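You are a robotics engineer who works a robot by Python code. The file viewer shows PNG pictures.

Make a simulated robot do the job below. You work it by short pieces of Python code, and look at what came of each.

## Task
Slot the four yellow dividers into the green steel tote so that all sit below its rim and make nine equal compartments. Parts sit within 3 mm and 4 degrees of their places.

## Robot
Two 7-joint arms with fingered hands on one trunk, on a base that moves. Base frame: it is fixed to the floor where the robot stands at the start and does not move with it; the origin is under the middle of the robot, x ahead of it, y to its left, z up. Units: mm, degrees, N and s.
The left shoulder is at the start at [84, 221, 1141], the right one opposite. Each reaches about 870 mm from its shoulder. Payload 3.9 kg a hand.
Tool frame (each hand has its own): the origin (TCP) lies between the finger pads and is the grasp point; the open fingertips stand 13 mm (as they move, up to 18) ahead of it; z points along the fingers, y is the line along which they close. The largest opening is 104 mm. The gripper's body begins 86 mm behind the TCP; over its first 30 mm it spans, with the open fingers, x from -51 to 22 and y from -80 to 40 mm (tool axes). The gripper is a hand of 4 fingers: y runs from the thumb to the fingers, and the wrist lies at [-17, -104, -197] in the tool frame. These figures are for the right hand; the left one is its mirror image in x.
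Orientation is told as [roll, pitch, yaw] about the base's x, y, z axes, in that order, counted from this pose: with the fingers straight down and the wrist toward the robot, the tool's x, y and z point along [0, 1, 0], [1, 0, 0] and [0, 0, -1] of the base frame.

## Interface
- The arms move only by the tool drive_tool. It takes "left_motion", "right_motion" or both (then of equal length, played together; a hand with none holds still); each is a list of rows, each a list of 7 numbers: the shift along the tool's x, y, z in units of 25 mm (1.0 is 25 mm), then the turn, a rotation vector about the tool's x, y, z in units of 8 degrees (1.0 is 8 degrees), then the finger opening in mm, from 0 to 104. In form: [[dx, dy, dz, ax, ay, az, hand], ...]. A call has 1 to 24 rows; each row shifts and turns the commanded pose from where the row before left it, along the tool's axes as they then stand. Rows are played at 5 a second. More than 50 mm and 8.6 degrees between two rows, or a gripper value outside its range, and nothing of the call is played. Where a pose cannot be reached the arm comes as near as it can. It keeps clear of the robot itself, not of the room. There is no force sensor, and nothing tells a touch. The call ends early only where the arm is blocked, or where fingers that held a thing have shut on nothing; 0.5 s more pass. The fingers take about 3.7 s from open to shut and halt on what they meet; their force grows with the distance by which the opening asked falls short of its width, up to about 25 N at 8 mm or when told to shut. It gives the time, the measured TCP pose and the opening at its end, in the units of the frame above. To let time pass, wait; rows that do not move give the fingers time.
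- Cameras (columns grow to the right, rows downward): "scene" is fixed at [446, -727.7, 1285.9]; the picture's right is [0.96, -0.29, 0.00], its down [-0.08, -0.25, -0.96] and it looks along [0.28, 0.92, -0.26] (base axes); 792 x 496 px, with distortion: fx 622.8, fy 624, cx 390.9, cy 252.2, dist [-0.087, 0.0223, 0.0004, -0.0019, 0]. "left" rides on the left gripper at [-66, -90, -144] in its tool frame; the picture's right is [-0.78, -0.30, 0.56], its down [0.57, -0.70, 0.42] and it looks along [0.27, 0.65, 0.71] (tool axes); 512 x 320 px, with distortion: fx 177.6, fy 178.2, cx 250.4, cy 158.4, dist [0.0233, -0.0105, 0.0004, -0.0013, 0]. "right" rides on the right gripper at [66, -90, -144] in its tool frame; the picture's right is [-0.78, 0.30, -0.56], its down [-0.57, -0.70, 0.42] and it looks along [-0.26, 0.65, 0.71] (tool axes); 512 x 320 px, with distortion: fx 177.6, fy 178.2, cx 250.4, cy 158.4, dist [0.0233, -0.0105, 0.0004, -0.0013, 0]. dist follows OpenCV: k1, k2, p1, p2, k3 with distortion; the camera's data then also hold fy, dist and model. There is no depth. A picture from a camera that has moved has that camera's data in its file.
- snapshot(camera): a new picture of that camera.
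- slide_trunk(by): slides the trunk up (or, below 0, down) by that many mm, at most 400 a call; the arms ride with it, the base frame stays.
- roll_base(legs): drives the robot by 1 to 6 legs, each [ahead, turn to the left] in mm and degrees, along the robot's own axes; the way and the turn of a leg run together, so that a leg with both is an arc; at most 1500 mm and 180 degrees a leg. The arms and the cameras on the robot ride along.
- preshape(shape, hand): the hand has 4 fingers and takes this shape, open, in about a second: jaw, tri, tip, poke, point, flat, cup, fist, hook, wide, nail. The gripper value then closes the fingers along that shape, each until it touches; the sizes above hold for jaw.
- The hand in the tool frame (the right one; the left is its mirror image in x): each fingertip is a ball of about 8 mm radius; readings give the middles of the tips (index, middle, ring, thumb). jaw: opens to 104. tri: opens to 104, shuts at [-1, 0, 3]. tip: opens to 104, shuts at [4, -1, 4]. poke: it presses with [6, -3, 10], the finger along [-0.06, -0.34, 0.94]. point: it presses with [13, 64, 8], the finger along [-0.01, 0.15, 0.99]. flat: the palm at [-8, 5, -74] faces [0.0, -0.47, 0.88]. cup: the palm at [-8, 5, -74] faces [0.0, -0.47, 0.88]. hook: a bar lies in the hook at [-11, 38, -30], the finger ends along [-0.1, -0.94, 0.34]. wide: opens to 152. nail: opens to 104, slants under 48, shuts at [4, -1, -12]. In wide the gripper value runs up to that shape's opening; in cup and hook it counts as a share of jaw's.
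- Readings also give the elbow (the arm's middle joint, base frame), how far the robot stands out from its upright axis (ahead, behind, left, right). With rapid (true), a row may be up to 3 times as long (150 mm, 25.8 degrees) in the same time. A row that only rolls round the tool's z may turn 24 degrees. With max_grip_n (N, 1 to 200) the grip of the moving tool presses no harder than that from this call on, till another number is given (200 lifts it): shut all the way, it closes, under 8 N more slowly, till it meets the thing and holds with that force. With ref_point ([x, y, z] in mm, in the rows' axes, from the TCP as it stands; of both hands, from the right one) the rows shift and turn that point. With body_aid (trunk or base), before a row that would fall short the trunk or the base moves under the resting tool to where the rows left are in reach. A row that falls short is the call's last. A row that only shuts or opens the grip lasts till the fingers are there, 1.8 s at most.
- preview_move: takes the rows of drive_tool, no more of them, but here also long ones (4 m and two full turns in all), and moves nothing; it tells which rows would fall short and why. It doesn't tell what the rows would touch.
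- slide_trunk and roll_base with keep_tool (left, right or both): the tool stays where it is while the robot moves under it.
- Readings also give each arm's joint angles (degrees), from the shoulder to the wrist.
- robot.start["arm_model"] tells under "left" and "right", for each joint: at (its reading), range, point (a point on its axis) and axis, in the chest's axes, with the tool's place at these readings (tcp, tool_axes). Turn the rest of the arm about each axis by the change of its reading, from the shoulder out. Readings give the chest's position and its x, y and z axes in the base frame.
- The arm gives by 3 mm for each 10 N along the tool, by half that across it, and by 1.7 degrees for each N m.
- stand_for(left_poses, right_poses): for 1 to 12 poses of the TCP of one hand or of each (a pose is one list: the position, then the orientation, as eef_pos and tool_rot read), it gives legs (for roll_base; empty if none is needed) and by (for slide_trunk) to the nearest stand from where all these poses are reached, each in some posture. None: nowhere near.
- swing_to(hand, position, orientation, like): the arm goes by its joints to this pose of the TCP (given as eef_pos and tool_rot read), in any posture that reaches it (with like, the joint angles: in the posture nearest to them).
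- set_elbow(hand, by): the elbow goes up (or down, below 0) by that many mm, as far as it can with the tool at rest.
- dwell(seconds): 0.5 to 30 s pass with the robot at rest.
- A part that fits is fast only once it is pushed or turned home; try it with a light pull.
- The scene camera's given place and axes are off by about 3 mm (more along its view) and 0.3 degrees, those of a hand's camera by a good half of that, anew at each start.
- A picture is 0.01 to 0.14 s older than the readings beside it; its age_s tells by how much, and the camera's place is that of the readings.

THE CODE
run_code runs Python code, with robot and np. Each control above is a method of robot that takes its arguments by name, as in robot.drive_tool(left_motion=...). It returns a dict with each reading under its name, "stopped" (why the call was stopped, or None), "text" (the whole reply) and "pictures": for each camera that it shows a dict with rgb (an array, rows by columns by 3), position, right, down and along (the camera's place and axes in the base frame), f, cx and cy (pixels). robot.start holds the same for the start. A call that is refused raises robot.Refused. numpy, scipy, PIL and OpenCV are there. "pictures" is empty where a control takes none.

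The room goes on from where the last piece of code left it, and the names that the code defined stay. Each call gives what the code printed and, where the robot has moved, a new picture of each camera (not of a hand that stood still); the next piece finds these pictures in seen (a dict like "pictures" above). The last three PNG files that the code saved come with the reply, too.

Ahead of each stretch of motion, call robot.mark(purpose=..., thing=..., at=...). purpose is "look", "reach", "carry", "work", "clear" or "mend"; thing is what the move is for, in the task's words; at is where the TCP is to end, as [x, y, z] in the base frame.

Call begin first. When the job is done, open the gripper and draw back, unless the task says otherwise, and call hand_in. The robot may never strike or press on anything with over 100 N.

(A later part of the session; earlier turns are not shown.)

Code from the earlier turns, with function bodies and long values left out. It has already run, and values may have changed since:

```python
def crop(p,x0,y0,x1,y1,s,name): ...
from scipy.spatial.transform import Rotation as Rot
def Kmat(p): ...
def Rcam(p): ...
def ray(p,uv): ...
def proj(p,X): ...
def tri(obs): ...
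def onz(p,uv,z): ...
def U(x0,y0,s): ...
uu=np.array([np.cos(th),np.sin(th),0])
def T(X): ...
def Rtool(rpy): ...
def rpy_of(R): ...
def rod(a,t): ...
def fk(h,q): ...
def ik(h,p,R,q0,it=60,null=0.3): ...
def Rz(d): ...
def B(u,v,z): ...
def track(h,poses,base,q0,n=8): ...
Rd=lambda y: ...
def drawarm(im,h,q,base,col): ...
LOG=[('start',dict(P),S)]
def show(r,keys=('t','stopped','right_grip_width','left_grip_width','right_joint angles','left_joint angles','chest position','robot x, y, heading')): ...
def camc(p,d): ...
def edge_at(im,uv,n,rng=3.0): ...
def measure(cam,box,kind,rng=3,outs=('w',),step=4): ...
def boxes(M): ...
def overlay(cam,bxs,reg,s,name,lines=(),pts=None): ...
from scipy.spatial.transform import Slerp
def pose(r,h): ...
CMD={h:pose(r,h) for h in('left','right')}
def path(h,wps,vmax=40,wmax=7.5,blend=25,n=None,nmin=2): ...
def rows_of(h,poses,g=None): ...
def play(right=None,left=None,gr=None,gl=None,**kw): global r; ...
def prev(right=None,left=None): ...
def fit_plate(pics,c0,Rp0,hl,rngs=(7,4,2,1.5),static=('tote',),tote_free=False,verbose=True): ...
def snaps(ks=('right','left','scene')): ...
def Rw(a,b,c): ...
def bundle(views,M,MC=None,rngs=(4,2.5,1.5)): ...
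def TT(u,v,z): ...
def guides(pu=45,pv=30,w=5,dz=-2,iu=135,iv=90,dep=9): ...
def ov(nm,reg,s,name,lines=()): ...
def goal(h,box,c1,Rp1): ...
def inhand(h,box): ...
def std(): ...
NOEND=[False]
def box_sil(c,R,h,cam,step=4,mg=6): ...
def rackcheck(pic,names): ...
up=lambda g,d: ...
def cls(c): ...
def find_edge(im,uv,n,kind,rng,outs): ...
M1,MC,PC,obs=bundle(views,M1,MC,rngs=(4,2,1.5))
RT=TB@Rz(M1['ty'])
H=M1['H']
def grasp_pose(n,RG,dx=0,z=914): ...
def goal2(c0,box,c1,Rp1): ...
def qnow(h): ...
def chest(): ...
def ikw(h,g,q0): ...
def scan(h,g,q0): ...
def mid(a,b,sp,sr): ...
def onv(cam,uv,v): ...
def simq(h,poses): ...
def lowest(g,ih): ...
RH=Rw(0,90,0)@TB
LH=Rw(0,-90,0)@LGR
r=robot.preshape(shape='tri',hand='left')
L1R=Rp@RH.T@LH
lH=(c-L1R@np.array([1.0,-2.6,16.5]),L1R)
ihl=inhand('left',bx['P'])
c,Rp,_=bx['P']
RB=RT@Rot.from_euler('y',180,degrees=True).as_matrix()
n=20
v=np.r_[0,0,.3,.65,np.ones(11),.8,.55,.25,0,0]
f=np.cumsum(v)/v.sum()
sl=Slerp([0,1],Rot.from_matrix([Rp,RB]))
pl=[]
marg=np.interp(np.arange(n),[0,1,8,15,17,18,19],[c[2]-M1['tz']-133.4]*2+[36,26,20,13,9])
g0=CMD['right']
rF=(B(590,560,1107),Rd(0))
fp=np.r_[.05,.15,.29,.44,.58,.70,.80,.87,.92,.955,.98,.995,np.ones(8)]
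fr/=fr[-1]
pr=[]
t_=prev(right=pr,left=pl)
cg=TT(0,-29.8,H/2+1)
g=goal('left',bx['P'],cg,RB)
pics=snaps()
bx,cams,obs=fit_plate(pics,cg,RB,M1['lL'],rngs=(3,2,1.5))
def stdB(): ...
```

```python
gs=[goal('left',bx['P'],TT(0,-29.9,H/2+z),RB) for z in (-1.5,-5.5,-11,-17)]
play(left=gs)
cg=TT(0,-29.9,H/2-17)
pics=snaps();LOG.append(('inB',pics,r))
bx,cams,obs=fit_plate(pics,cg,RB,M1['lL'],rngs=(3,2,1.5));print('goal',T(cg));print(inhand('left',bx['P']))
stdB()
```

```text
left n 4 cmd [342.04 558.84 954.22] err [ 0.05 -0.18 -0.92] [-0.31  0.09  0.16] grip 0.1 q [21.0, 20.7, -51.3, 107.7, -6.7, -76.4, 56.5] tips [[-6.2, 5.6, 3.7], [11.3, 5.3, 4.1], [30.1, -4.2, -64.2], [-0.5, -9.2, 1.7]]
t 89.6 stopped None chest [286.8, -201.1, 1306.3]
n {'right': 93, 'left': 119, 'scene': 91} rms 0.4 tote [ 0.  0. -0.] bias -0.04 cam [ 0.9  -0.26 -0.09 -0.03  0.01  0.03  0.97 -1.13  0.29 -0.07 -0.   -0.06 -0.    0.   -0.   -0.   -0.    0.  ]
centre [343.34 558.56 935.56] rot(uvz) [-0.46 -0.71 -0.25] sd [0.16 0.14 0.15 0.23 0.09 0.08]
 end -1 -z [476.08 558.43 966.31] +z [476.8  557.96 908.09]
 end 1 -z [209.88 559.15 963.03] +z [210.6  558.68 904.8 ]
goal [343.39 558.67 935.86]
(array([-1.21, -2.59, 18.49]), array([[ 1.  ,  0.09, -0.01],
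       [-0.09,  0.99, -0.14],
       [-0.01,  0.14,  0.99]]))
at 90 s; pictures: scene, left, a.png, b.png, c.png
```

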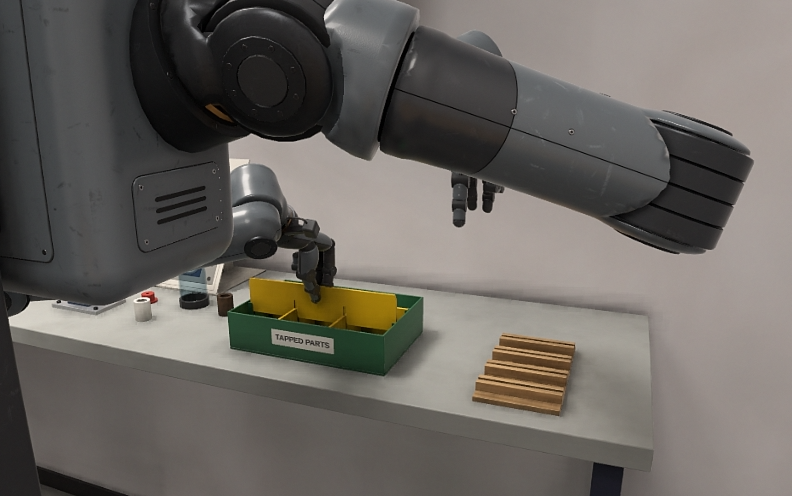

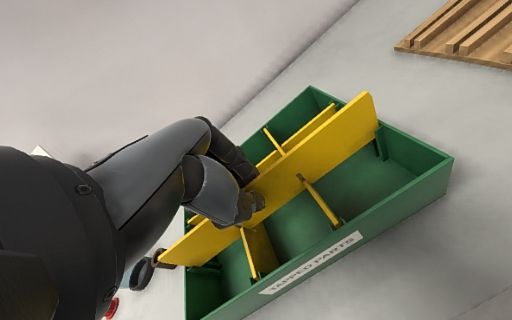

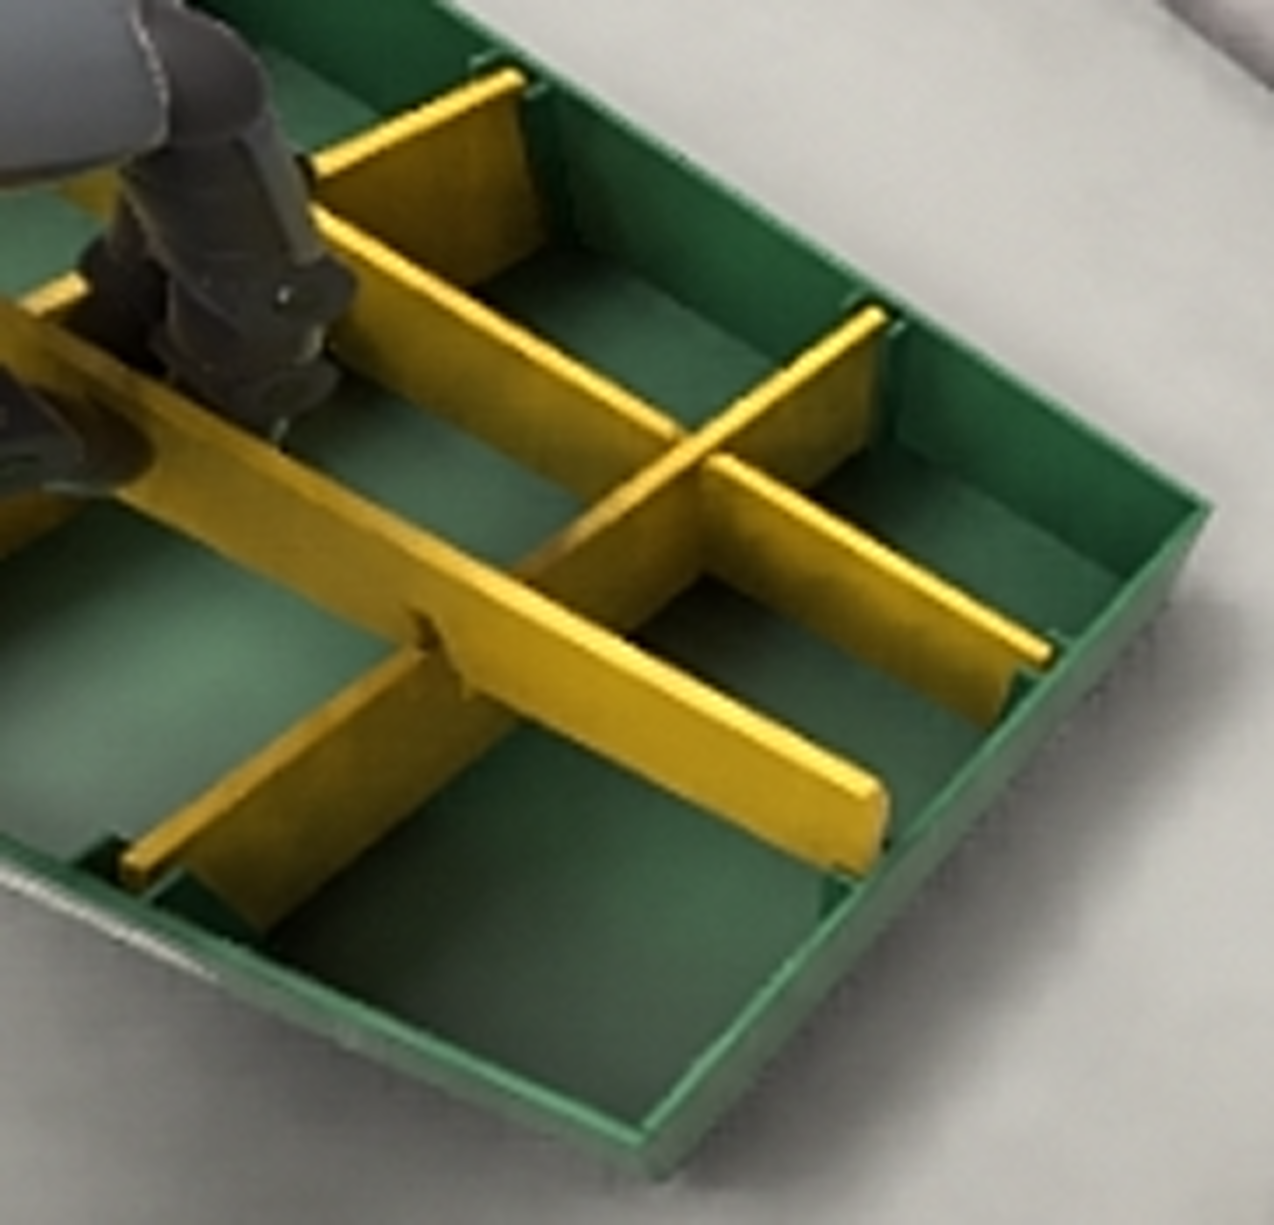

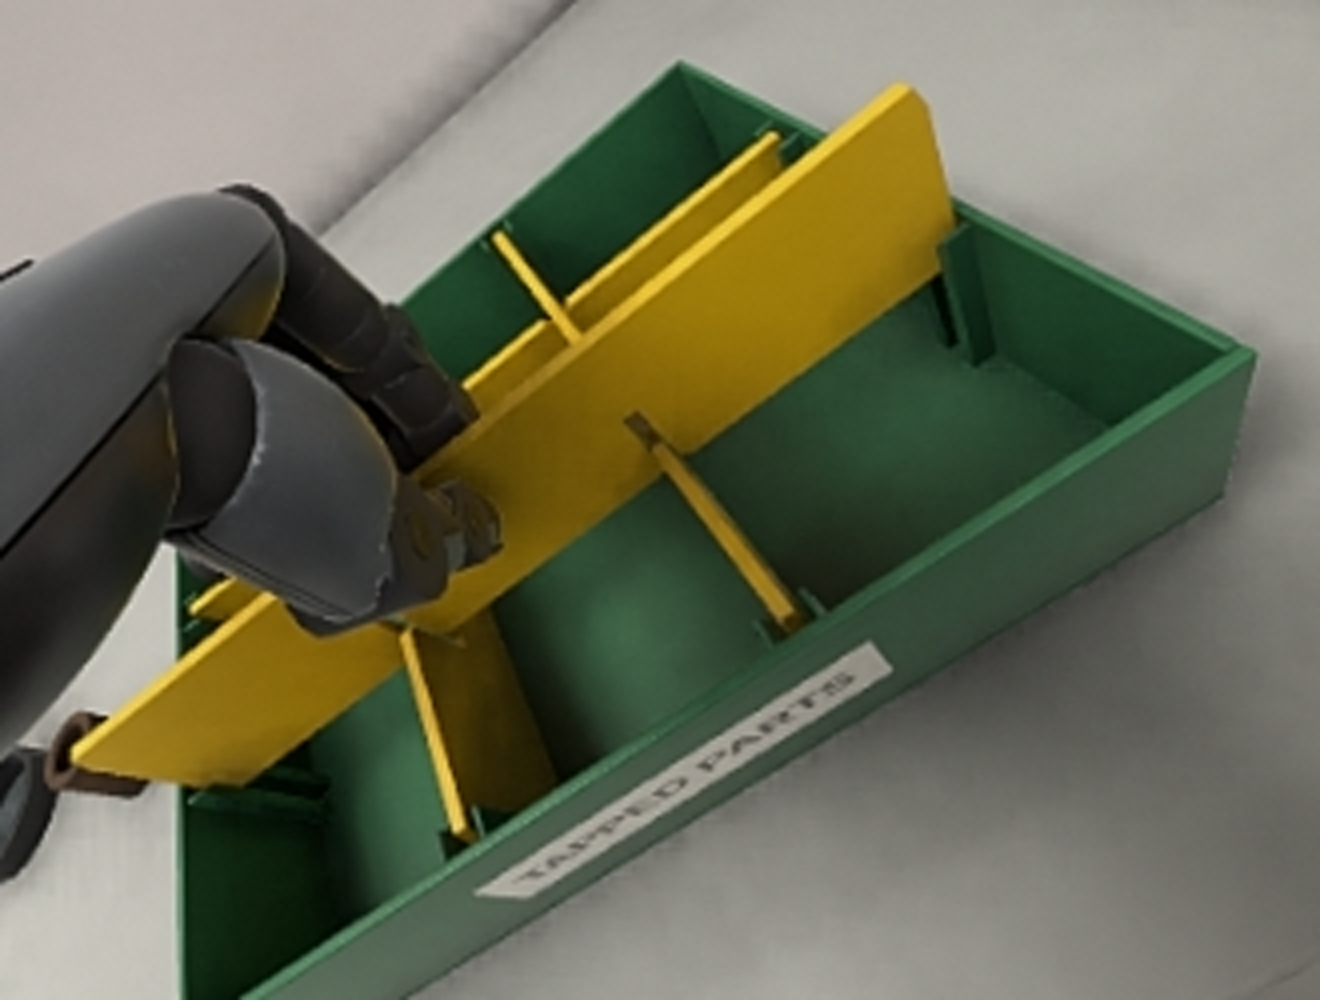

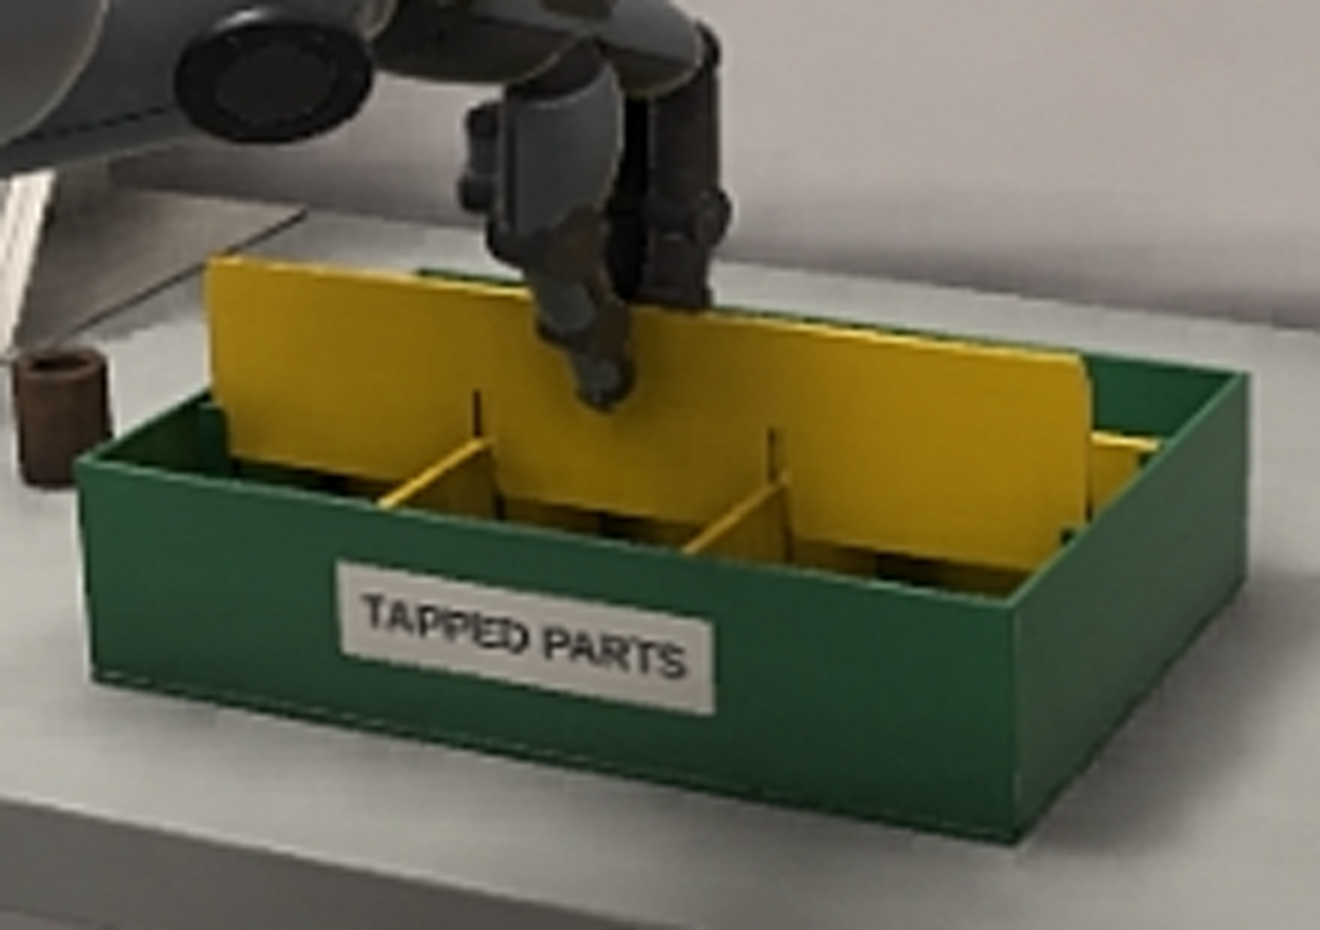

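```python
Ra=Rw(-0.15,-0.2,-0.1)@RB
gs=[goal('left',bx['P'],TT(0,-29.9,H/2+z),Ra) for z in (-21,-28,-37,-46,-54,-60,-63)]
rel=Rcam(cams['left'])@(bx['P'][0]-cams['left']['position'])
play(left=gs)
cg=TT(0,-29.9,H/2-60.5)
pics=snaps();LOG.append(('downB',pics,r))
NOEND[0]=True
bx,cams,obs=fit_plate(pics,cg,RB,M1['lL'],rngs=(2,1.5),tote_free=True);print('goal',T(cg))
NOEND[0]=False
print('rigid',T(cams['left']['position']+Rcam(cams['left']).T@rel))
stdB()
```

```text
left n 7 cmd [342.25 558.85 908.54] err [-0.59 -0.15  0.46] [ 0.02 -0.08  0.17] grip 0.1 q [18.8, 20.3, -53.3, 101.9, -10.5, -69.8, 59.1] tips [[-6.2, 5.6, 3.7], [11.3, 5.3, 4.1], [30.1, -4.2, -64.2], [-0.5, -9.2, 1.7]]
t 93.3 stopped None chest [286.7, -201.3, 1306.4]
n {'right': 60, 'left': 44, 'scene': 12} rms 0.3 tote [-0.02 -0.02 -0.05] bias -0.05 cam [ 0.63 -0.21 -0.2  -0.04  0.03  0.04  0.45 -1.77  0.92 -0.11  0.01  0.05 -0.    0.   -0.   -0.   -0.    0.  ]
centre [344.58 558.23 893.08] rot(uvz) [-0.15  0.17 -0.06] sd [19.98  0.35  0.36  0.51  0.19  0.15]
 end -1 -z [477.78 558.38 921.8 ] +z [477.61 558.23 863.57]
 end 1 -z [211.56 558.23 922.59] +z [211.38 558.08 864.35]
goal [343.39 558.67 892.36]
rigid [343.36 558.67 892.34]
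at 93 s; pictures: scene, left, a.png, b.png, c.png
```

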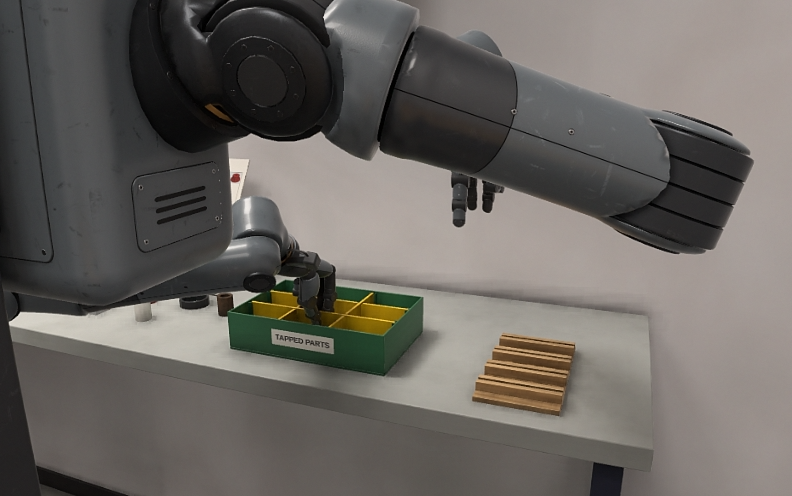

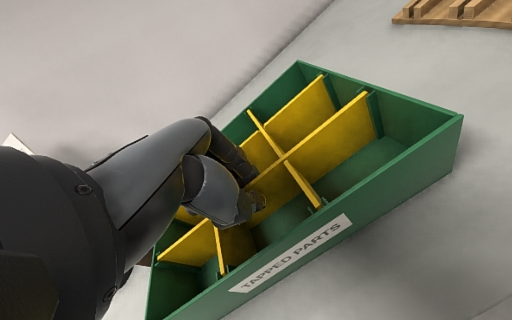

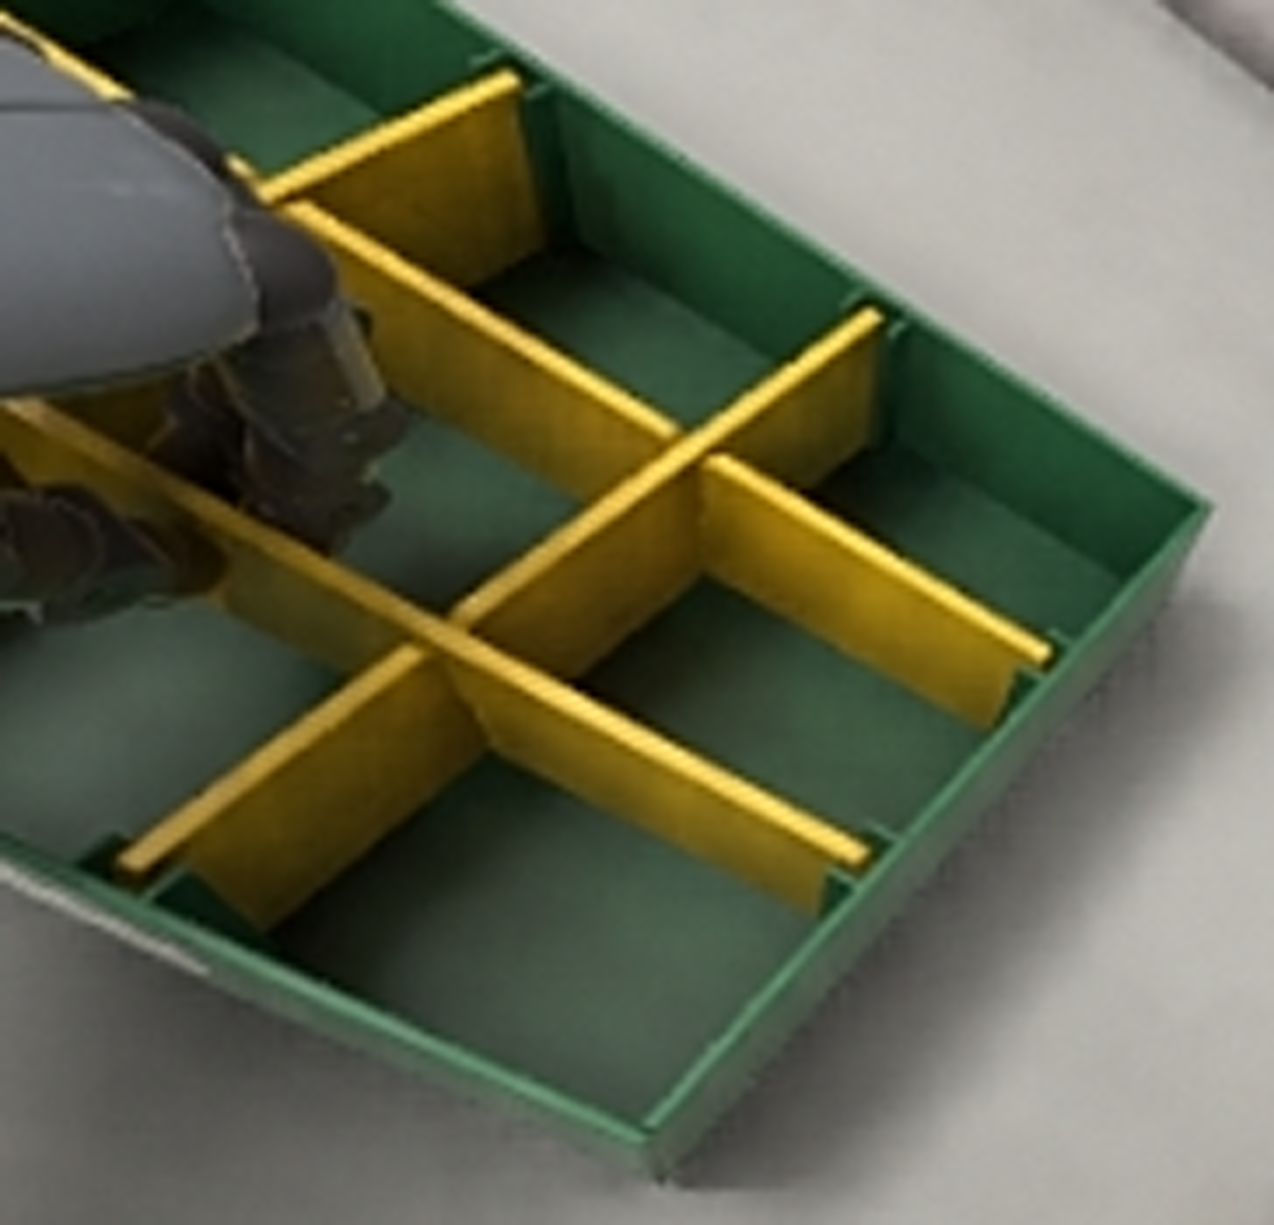

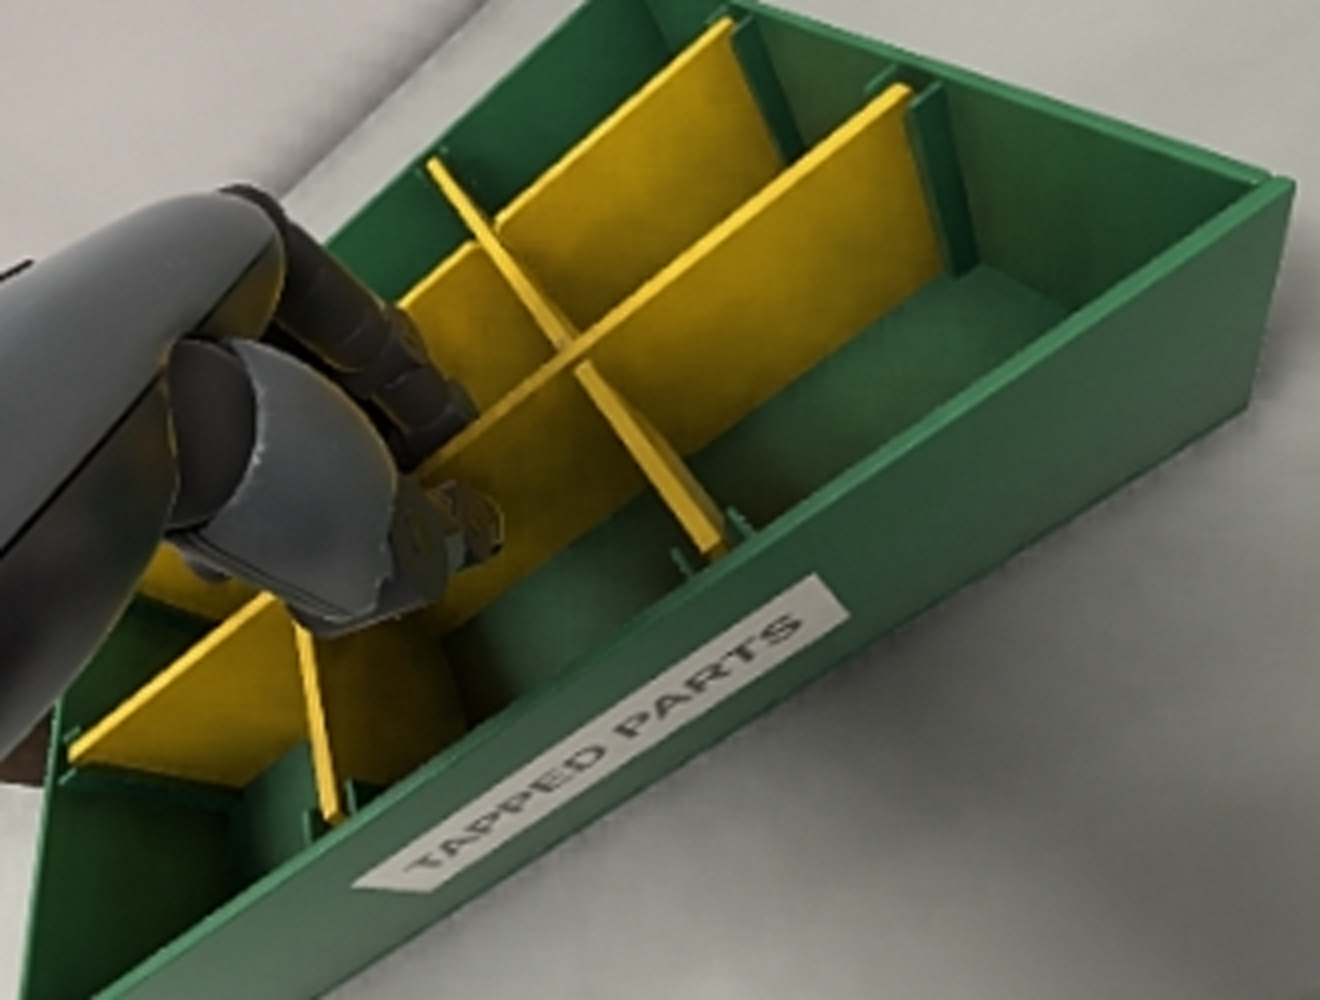

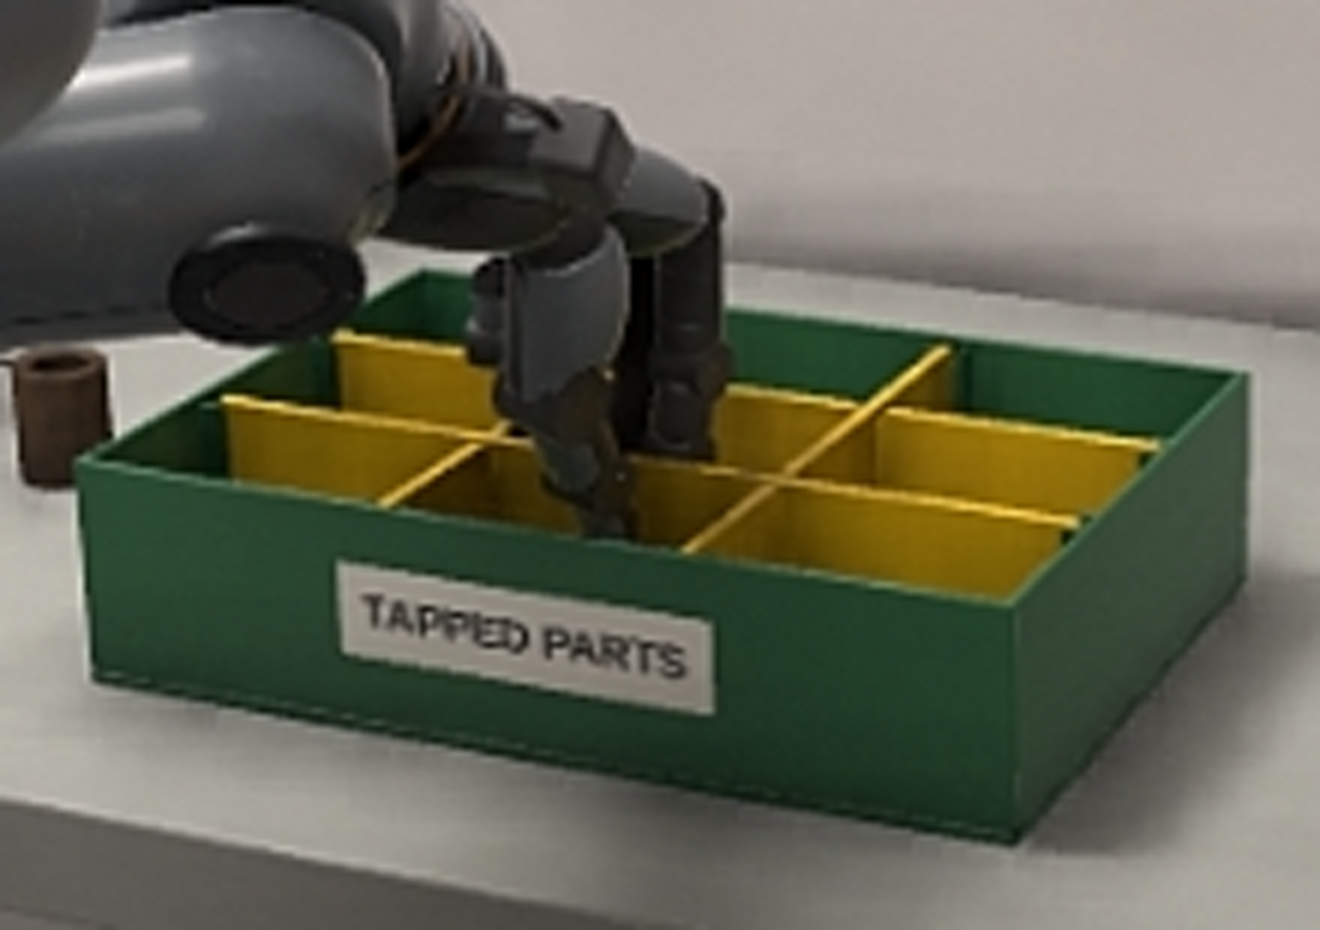

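```python
c0=CMD['left'];e=(B(215,552,1075),c0[1])
pl=path('left',[up(c0,75),e],vmax=32,blend=22)
t_=prev(left=pl);assert 'every row is in reach' in t_['text']
robot.mark(purpose='clear',thing='second long yellow divider',at=e[0].tolist())
play(left=[c0],gl=[20])
assert r['left_grip_width']>14
play(left=pl,gl=[20]*4+[104]*(len(pl)-4))
pics=snaps();LOG.append(('end',pics,r))
NOEND[0]=True;allb=[]
for nm,(du,dv,Rr,L) in {'far long':(0,30,RT,'lL'),'near long':(0,-30,RT,'lL'),'left short':(-45,0,RT@Rz(90),'sL'),'right short':(45,0,RT@Rz(90),'sL')}.items():
    cg=TT(du,dv,H/2-60.5);print(nm,'goal',T(cg),'rim',M1['tz'])
    bx,cams,obs=fit_plate(pics,cg,Rr,M1[L],rngs=(2,1.5),tote_free=True);allb.append(bx['P'])
NOEND[0]=False
crop(pics['right'],0,20,192,245,6,'a.png');crop(pics['left'],240,30,512,300,5,'b.png');crop(pics['scene'],215,235,435,390,6,'c.png')
```

```text
every row is in reach
left fingertips at the last pose, as now bent (base frame): [[520.0, 299.0, 1072.0], [506.0, 311.0, 1072.0], [480.0, 311.0, 1138.0], [504.0, 293.0, 1072.0]]
left n 1 cmd [342.25 558.85 908.54] err [-0.56  0.14  0.36] [ 0.02 -0.08  0.17] grip 20.6 q [18.7, 20.4, -53.3, 101.9, -10.5, -69.7, 59.1] tips [[-7.9, 17.8, 3.3], [10.9, 17.1, 3.9], [29.9, -7.0, -53.8], [-0.2, -19.2, 3.6]]
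t 96.8 stopped None chest [286.8, -201.3, 1306.3]
left n 10 cmd [ 215.  552. 1075.] err [ 0.72 -0.5   0.1 ] [-0.09 -0.17 -0.04] grip 95.3 q [17.6, 33.8, -30.3, 130.2, 11.6, -87.9, 42.8] tips [[-12.1, 53.6, 4.3], [11.1, 59.8, 3.6], [29.9, -7.0, -53.8], [-0.2, -60.1, 1.1]]
t 99.2 stopped None chest [286.6, -201.2, 1306.1]
far long goal [343.3  618.57 892.36] rim 923.7433051271817
n {'right': 101, 'left': 129, 'scene': 62} rms 0.25 tote [-0.02  0.11  0.05] bias 0.11 cam [ 0.57 -0.23 -0.34 -0.01  0.03  0.03  1.32 -0.17  1.32 -0.01  0.04 -0.04 -0.    0.   -0.   -0.   -0.    0.  ]
centre [343.63 618.31 893.17] rot(uvz) [0.03 0.03 0.03] sd [19.83  0.33  0.33  0.64  0.1   0.1 ]
 end -1 -z [210.51 618.05 864.12] +z [210.54 618.02 922.35]
 end 1 -z [476.73 618.59 863.99] +z [476.76 618.57 922.22]
near long goal [343.39 558.57 892.36] rim 923.7433051271817
n {'right': 60, 'left': 123, 'scene': 7} rms 0.25 tote [-0.03  0.1   0.04] bias 0.0 cam [ 0.59 -0.3  -0.23  0.01  0.03  0.    1.31 -0.17  1.19 -0.    0.05 -0.01 -0.    0.   -0.   -0.   -0.    0.  ]
centre [342.53 558.86 891.06] rot(uvz) [-0.3   1.1   0.34] sd [19.92  0.44  1.05  0.56  0.5   0.18]
 end -1 -z [208.88 557.71 864.52] +z [210.   558.02 922.74]
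 end 1 -z [475.05 559.69 859.38] +z [476.17 560.   917.61]
left short goal [298.34 588.5  892.36] rim 923.7433051271817
n {'right': 21, 'left': 43, 'scene': 20} rms 0.26 tote [-0.01  0.09  0.03] bias -0.03 cam [ 0.39 -0.36  0.14  0.02  0.03  0.    1.28 -0.08  0.94  0.    0.05  0.   -0.    0.   -0.   -0.   -0.    0.  ]
centre [298.64 588.46 892.72] rot(uvz) [ 0.57 -0.22 -0.29] sd [ 0.26 20.    0.47  0.38  0.27  0.13]
 end -1 -z [298.44 500.46 862.73] +z [298.22 499.88 920.96]
 end 1 -z [299.05 677.04 864.49] +z [298.83 676.46 922.72]
right short goal [388.34 588.64 892.36] rim 923.7433051271817
n {'right': 37, 'left': 50, 'scene': 18} rms 0.25 tote [0.02 0.08 0.02] bias 0.03 cam [ 0.52 -0.2   0.23  0.02  0.03  0.01  1.29 -0.09  0.96  0.    0.05 -0.   -0.    0.   -0.   -0.   -0.    0.  ]
centre [387.61 588.59 892.66] rot(uvz) [ 0.38 -0.17 -0.03] sd [ 0.21 20.    0.31  0.24  0.16  0.11]
 end -1 -z [387.79 500.49 862.95] +z [387.61 500.11 921.19]
 end 1 -z [387.61 677.08 864.13] +z [387.44 676.69 922.36]
at 99 s; pictures: scene, left, a.png, b.png, c.png
```

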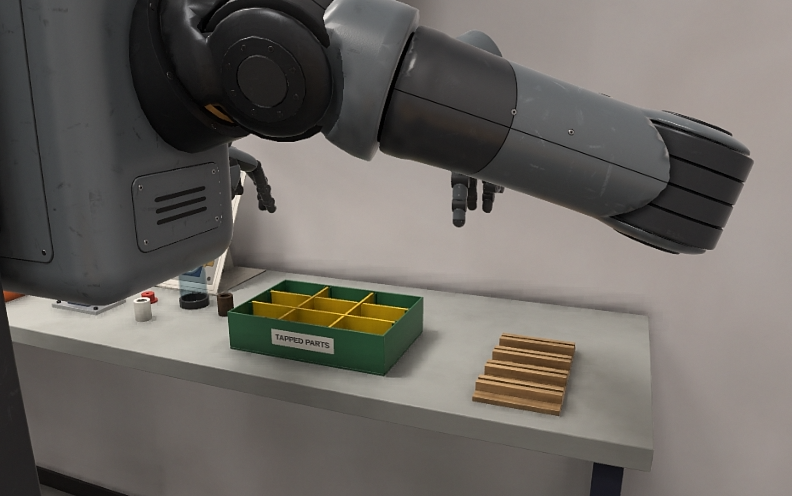

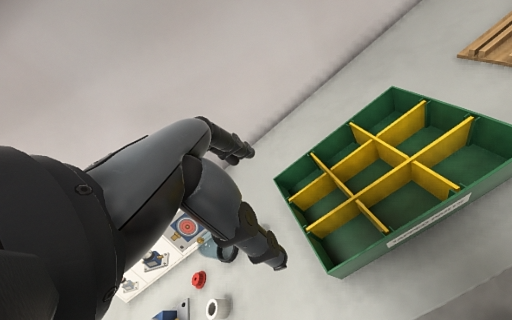

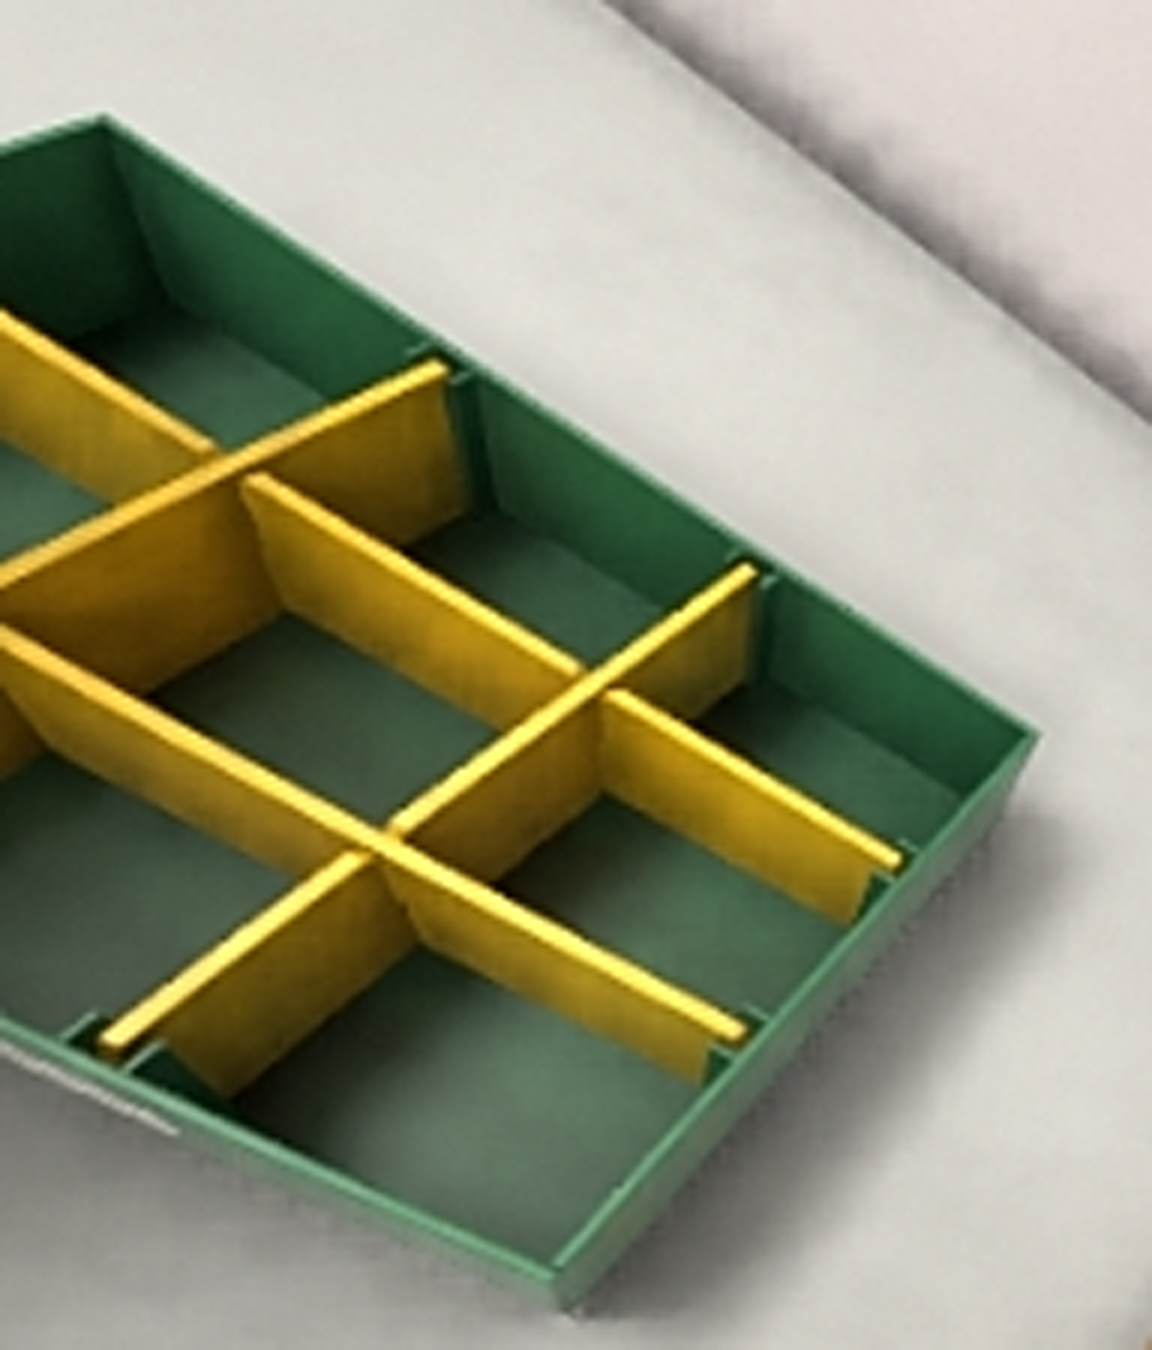

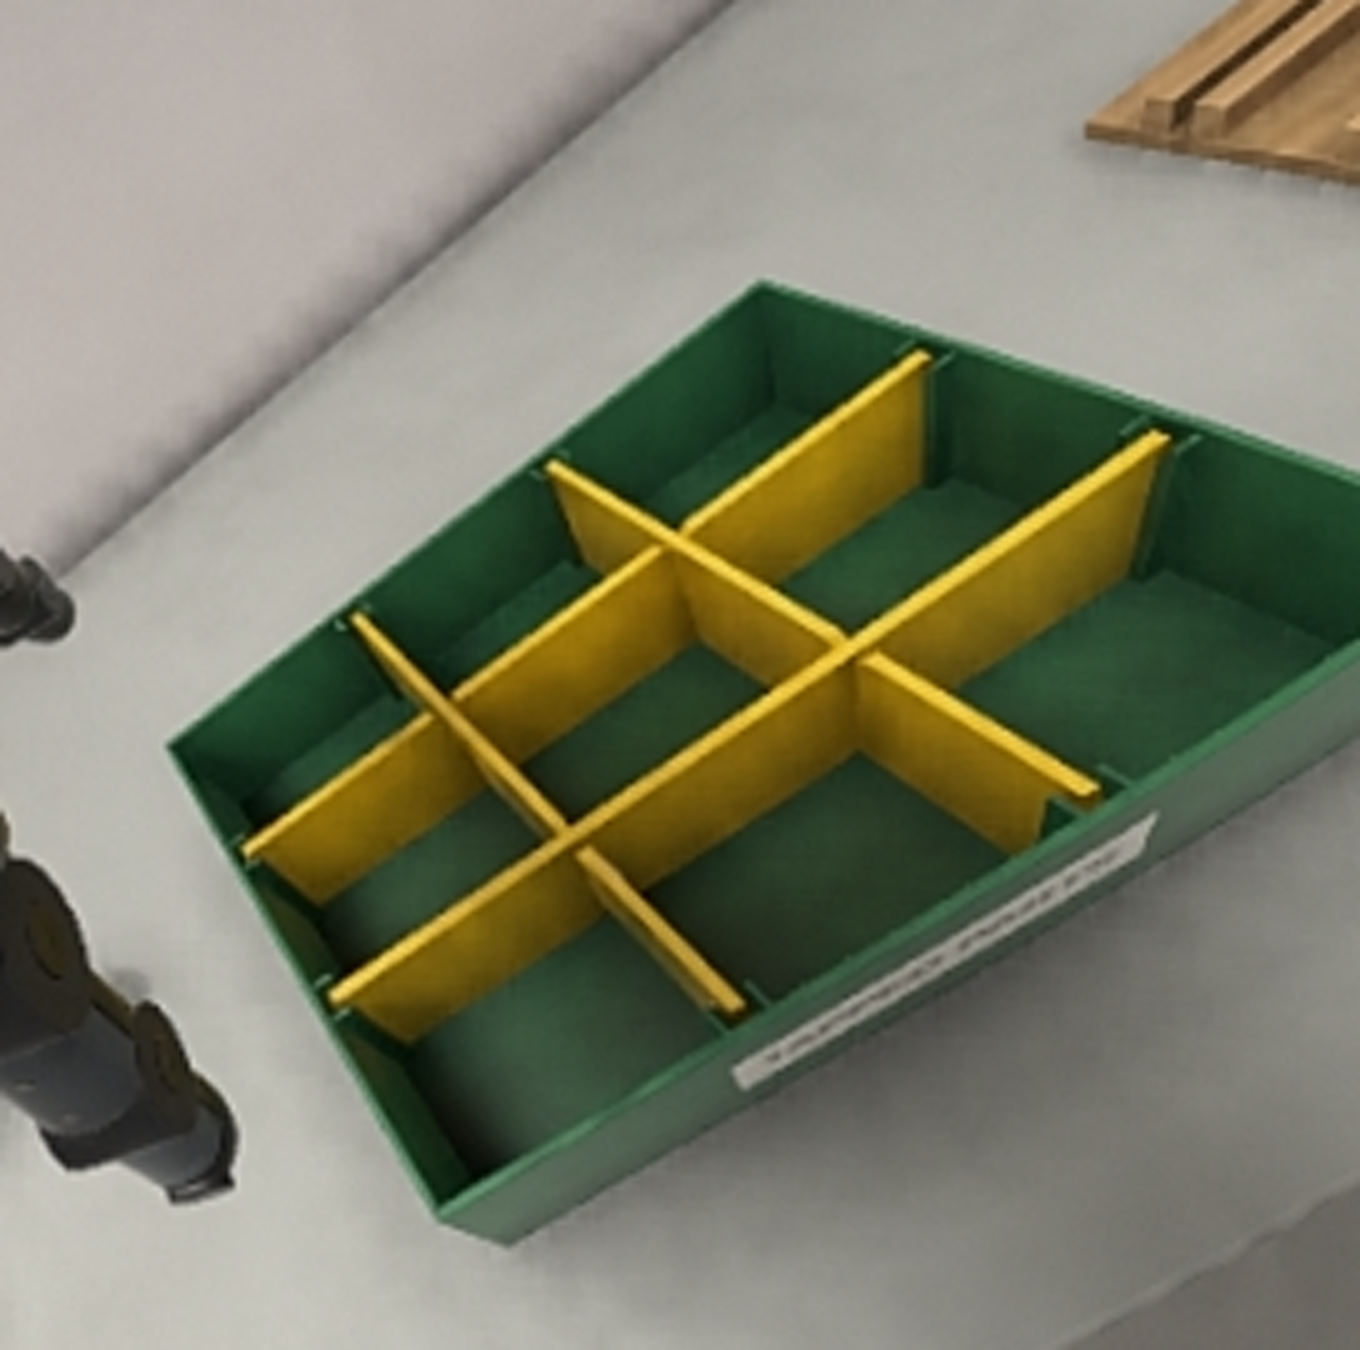

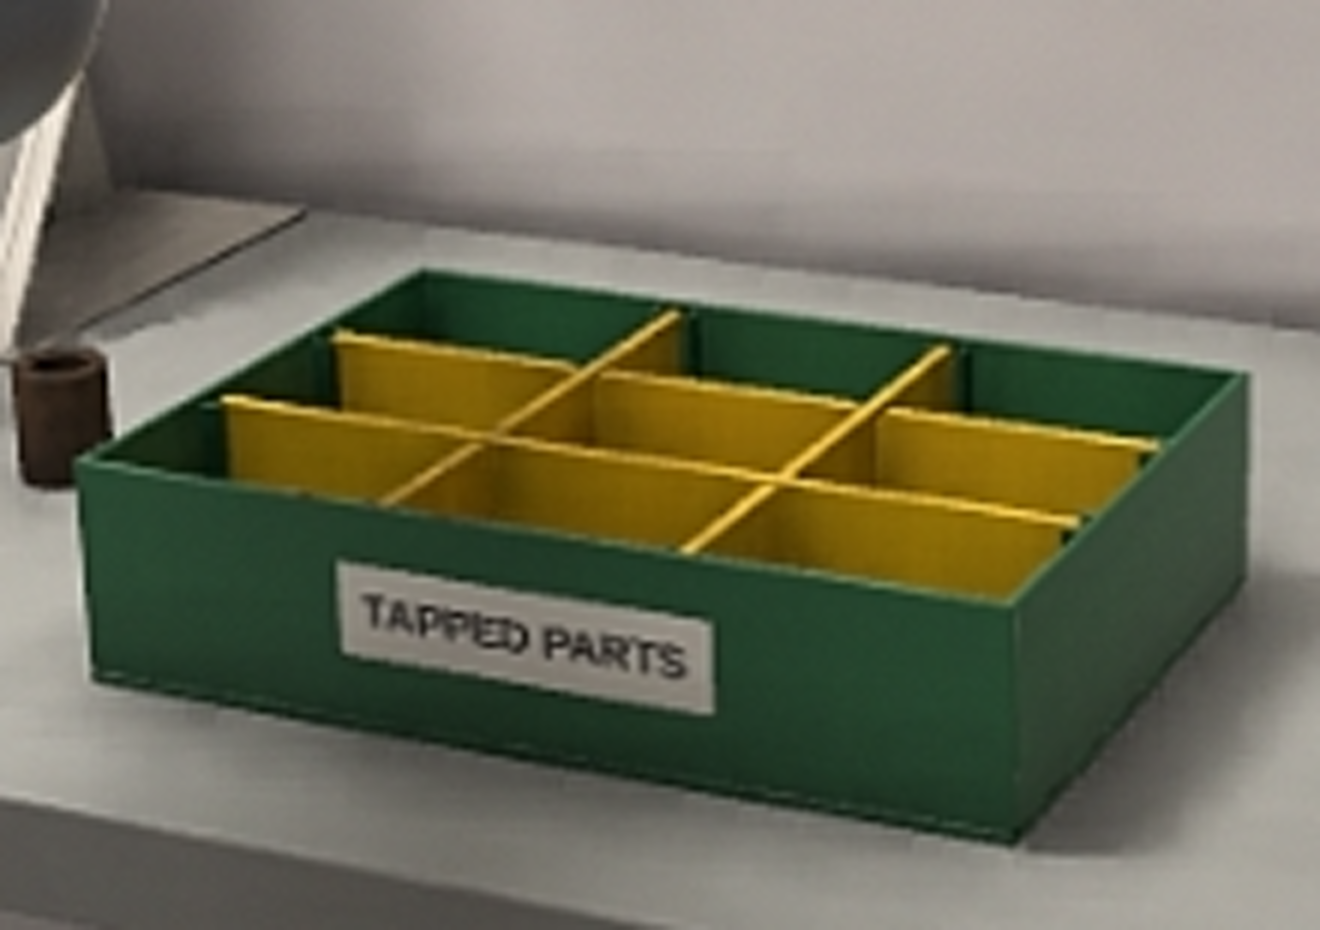

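Request:
hand_in()

```text
Handed in.
```

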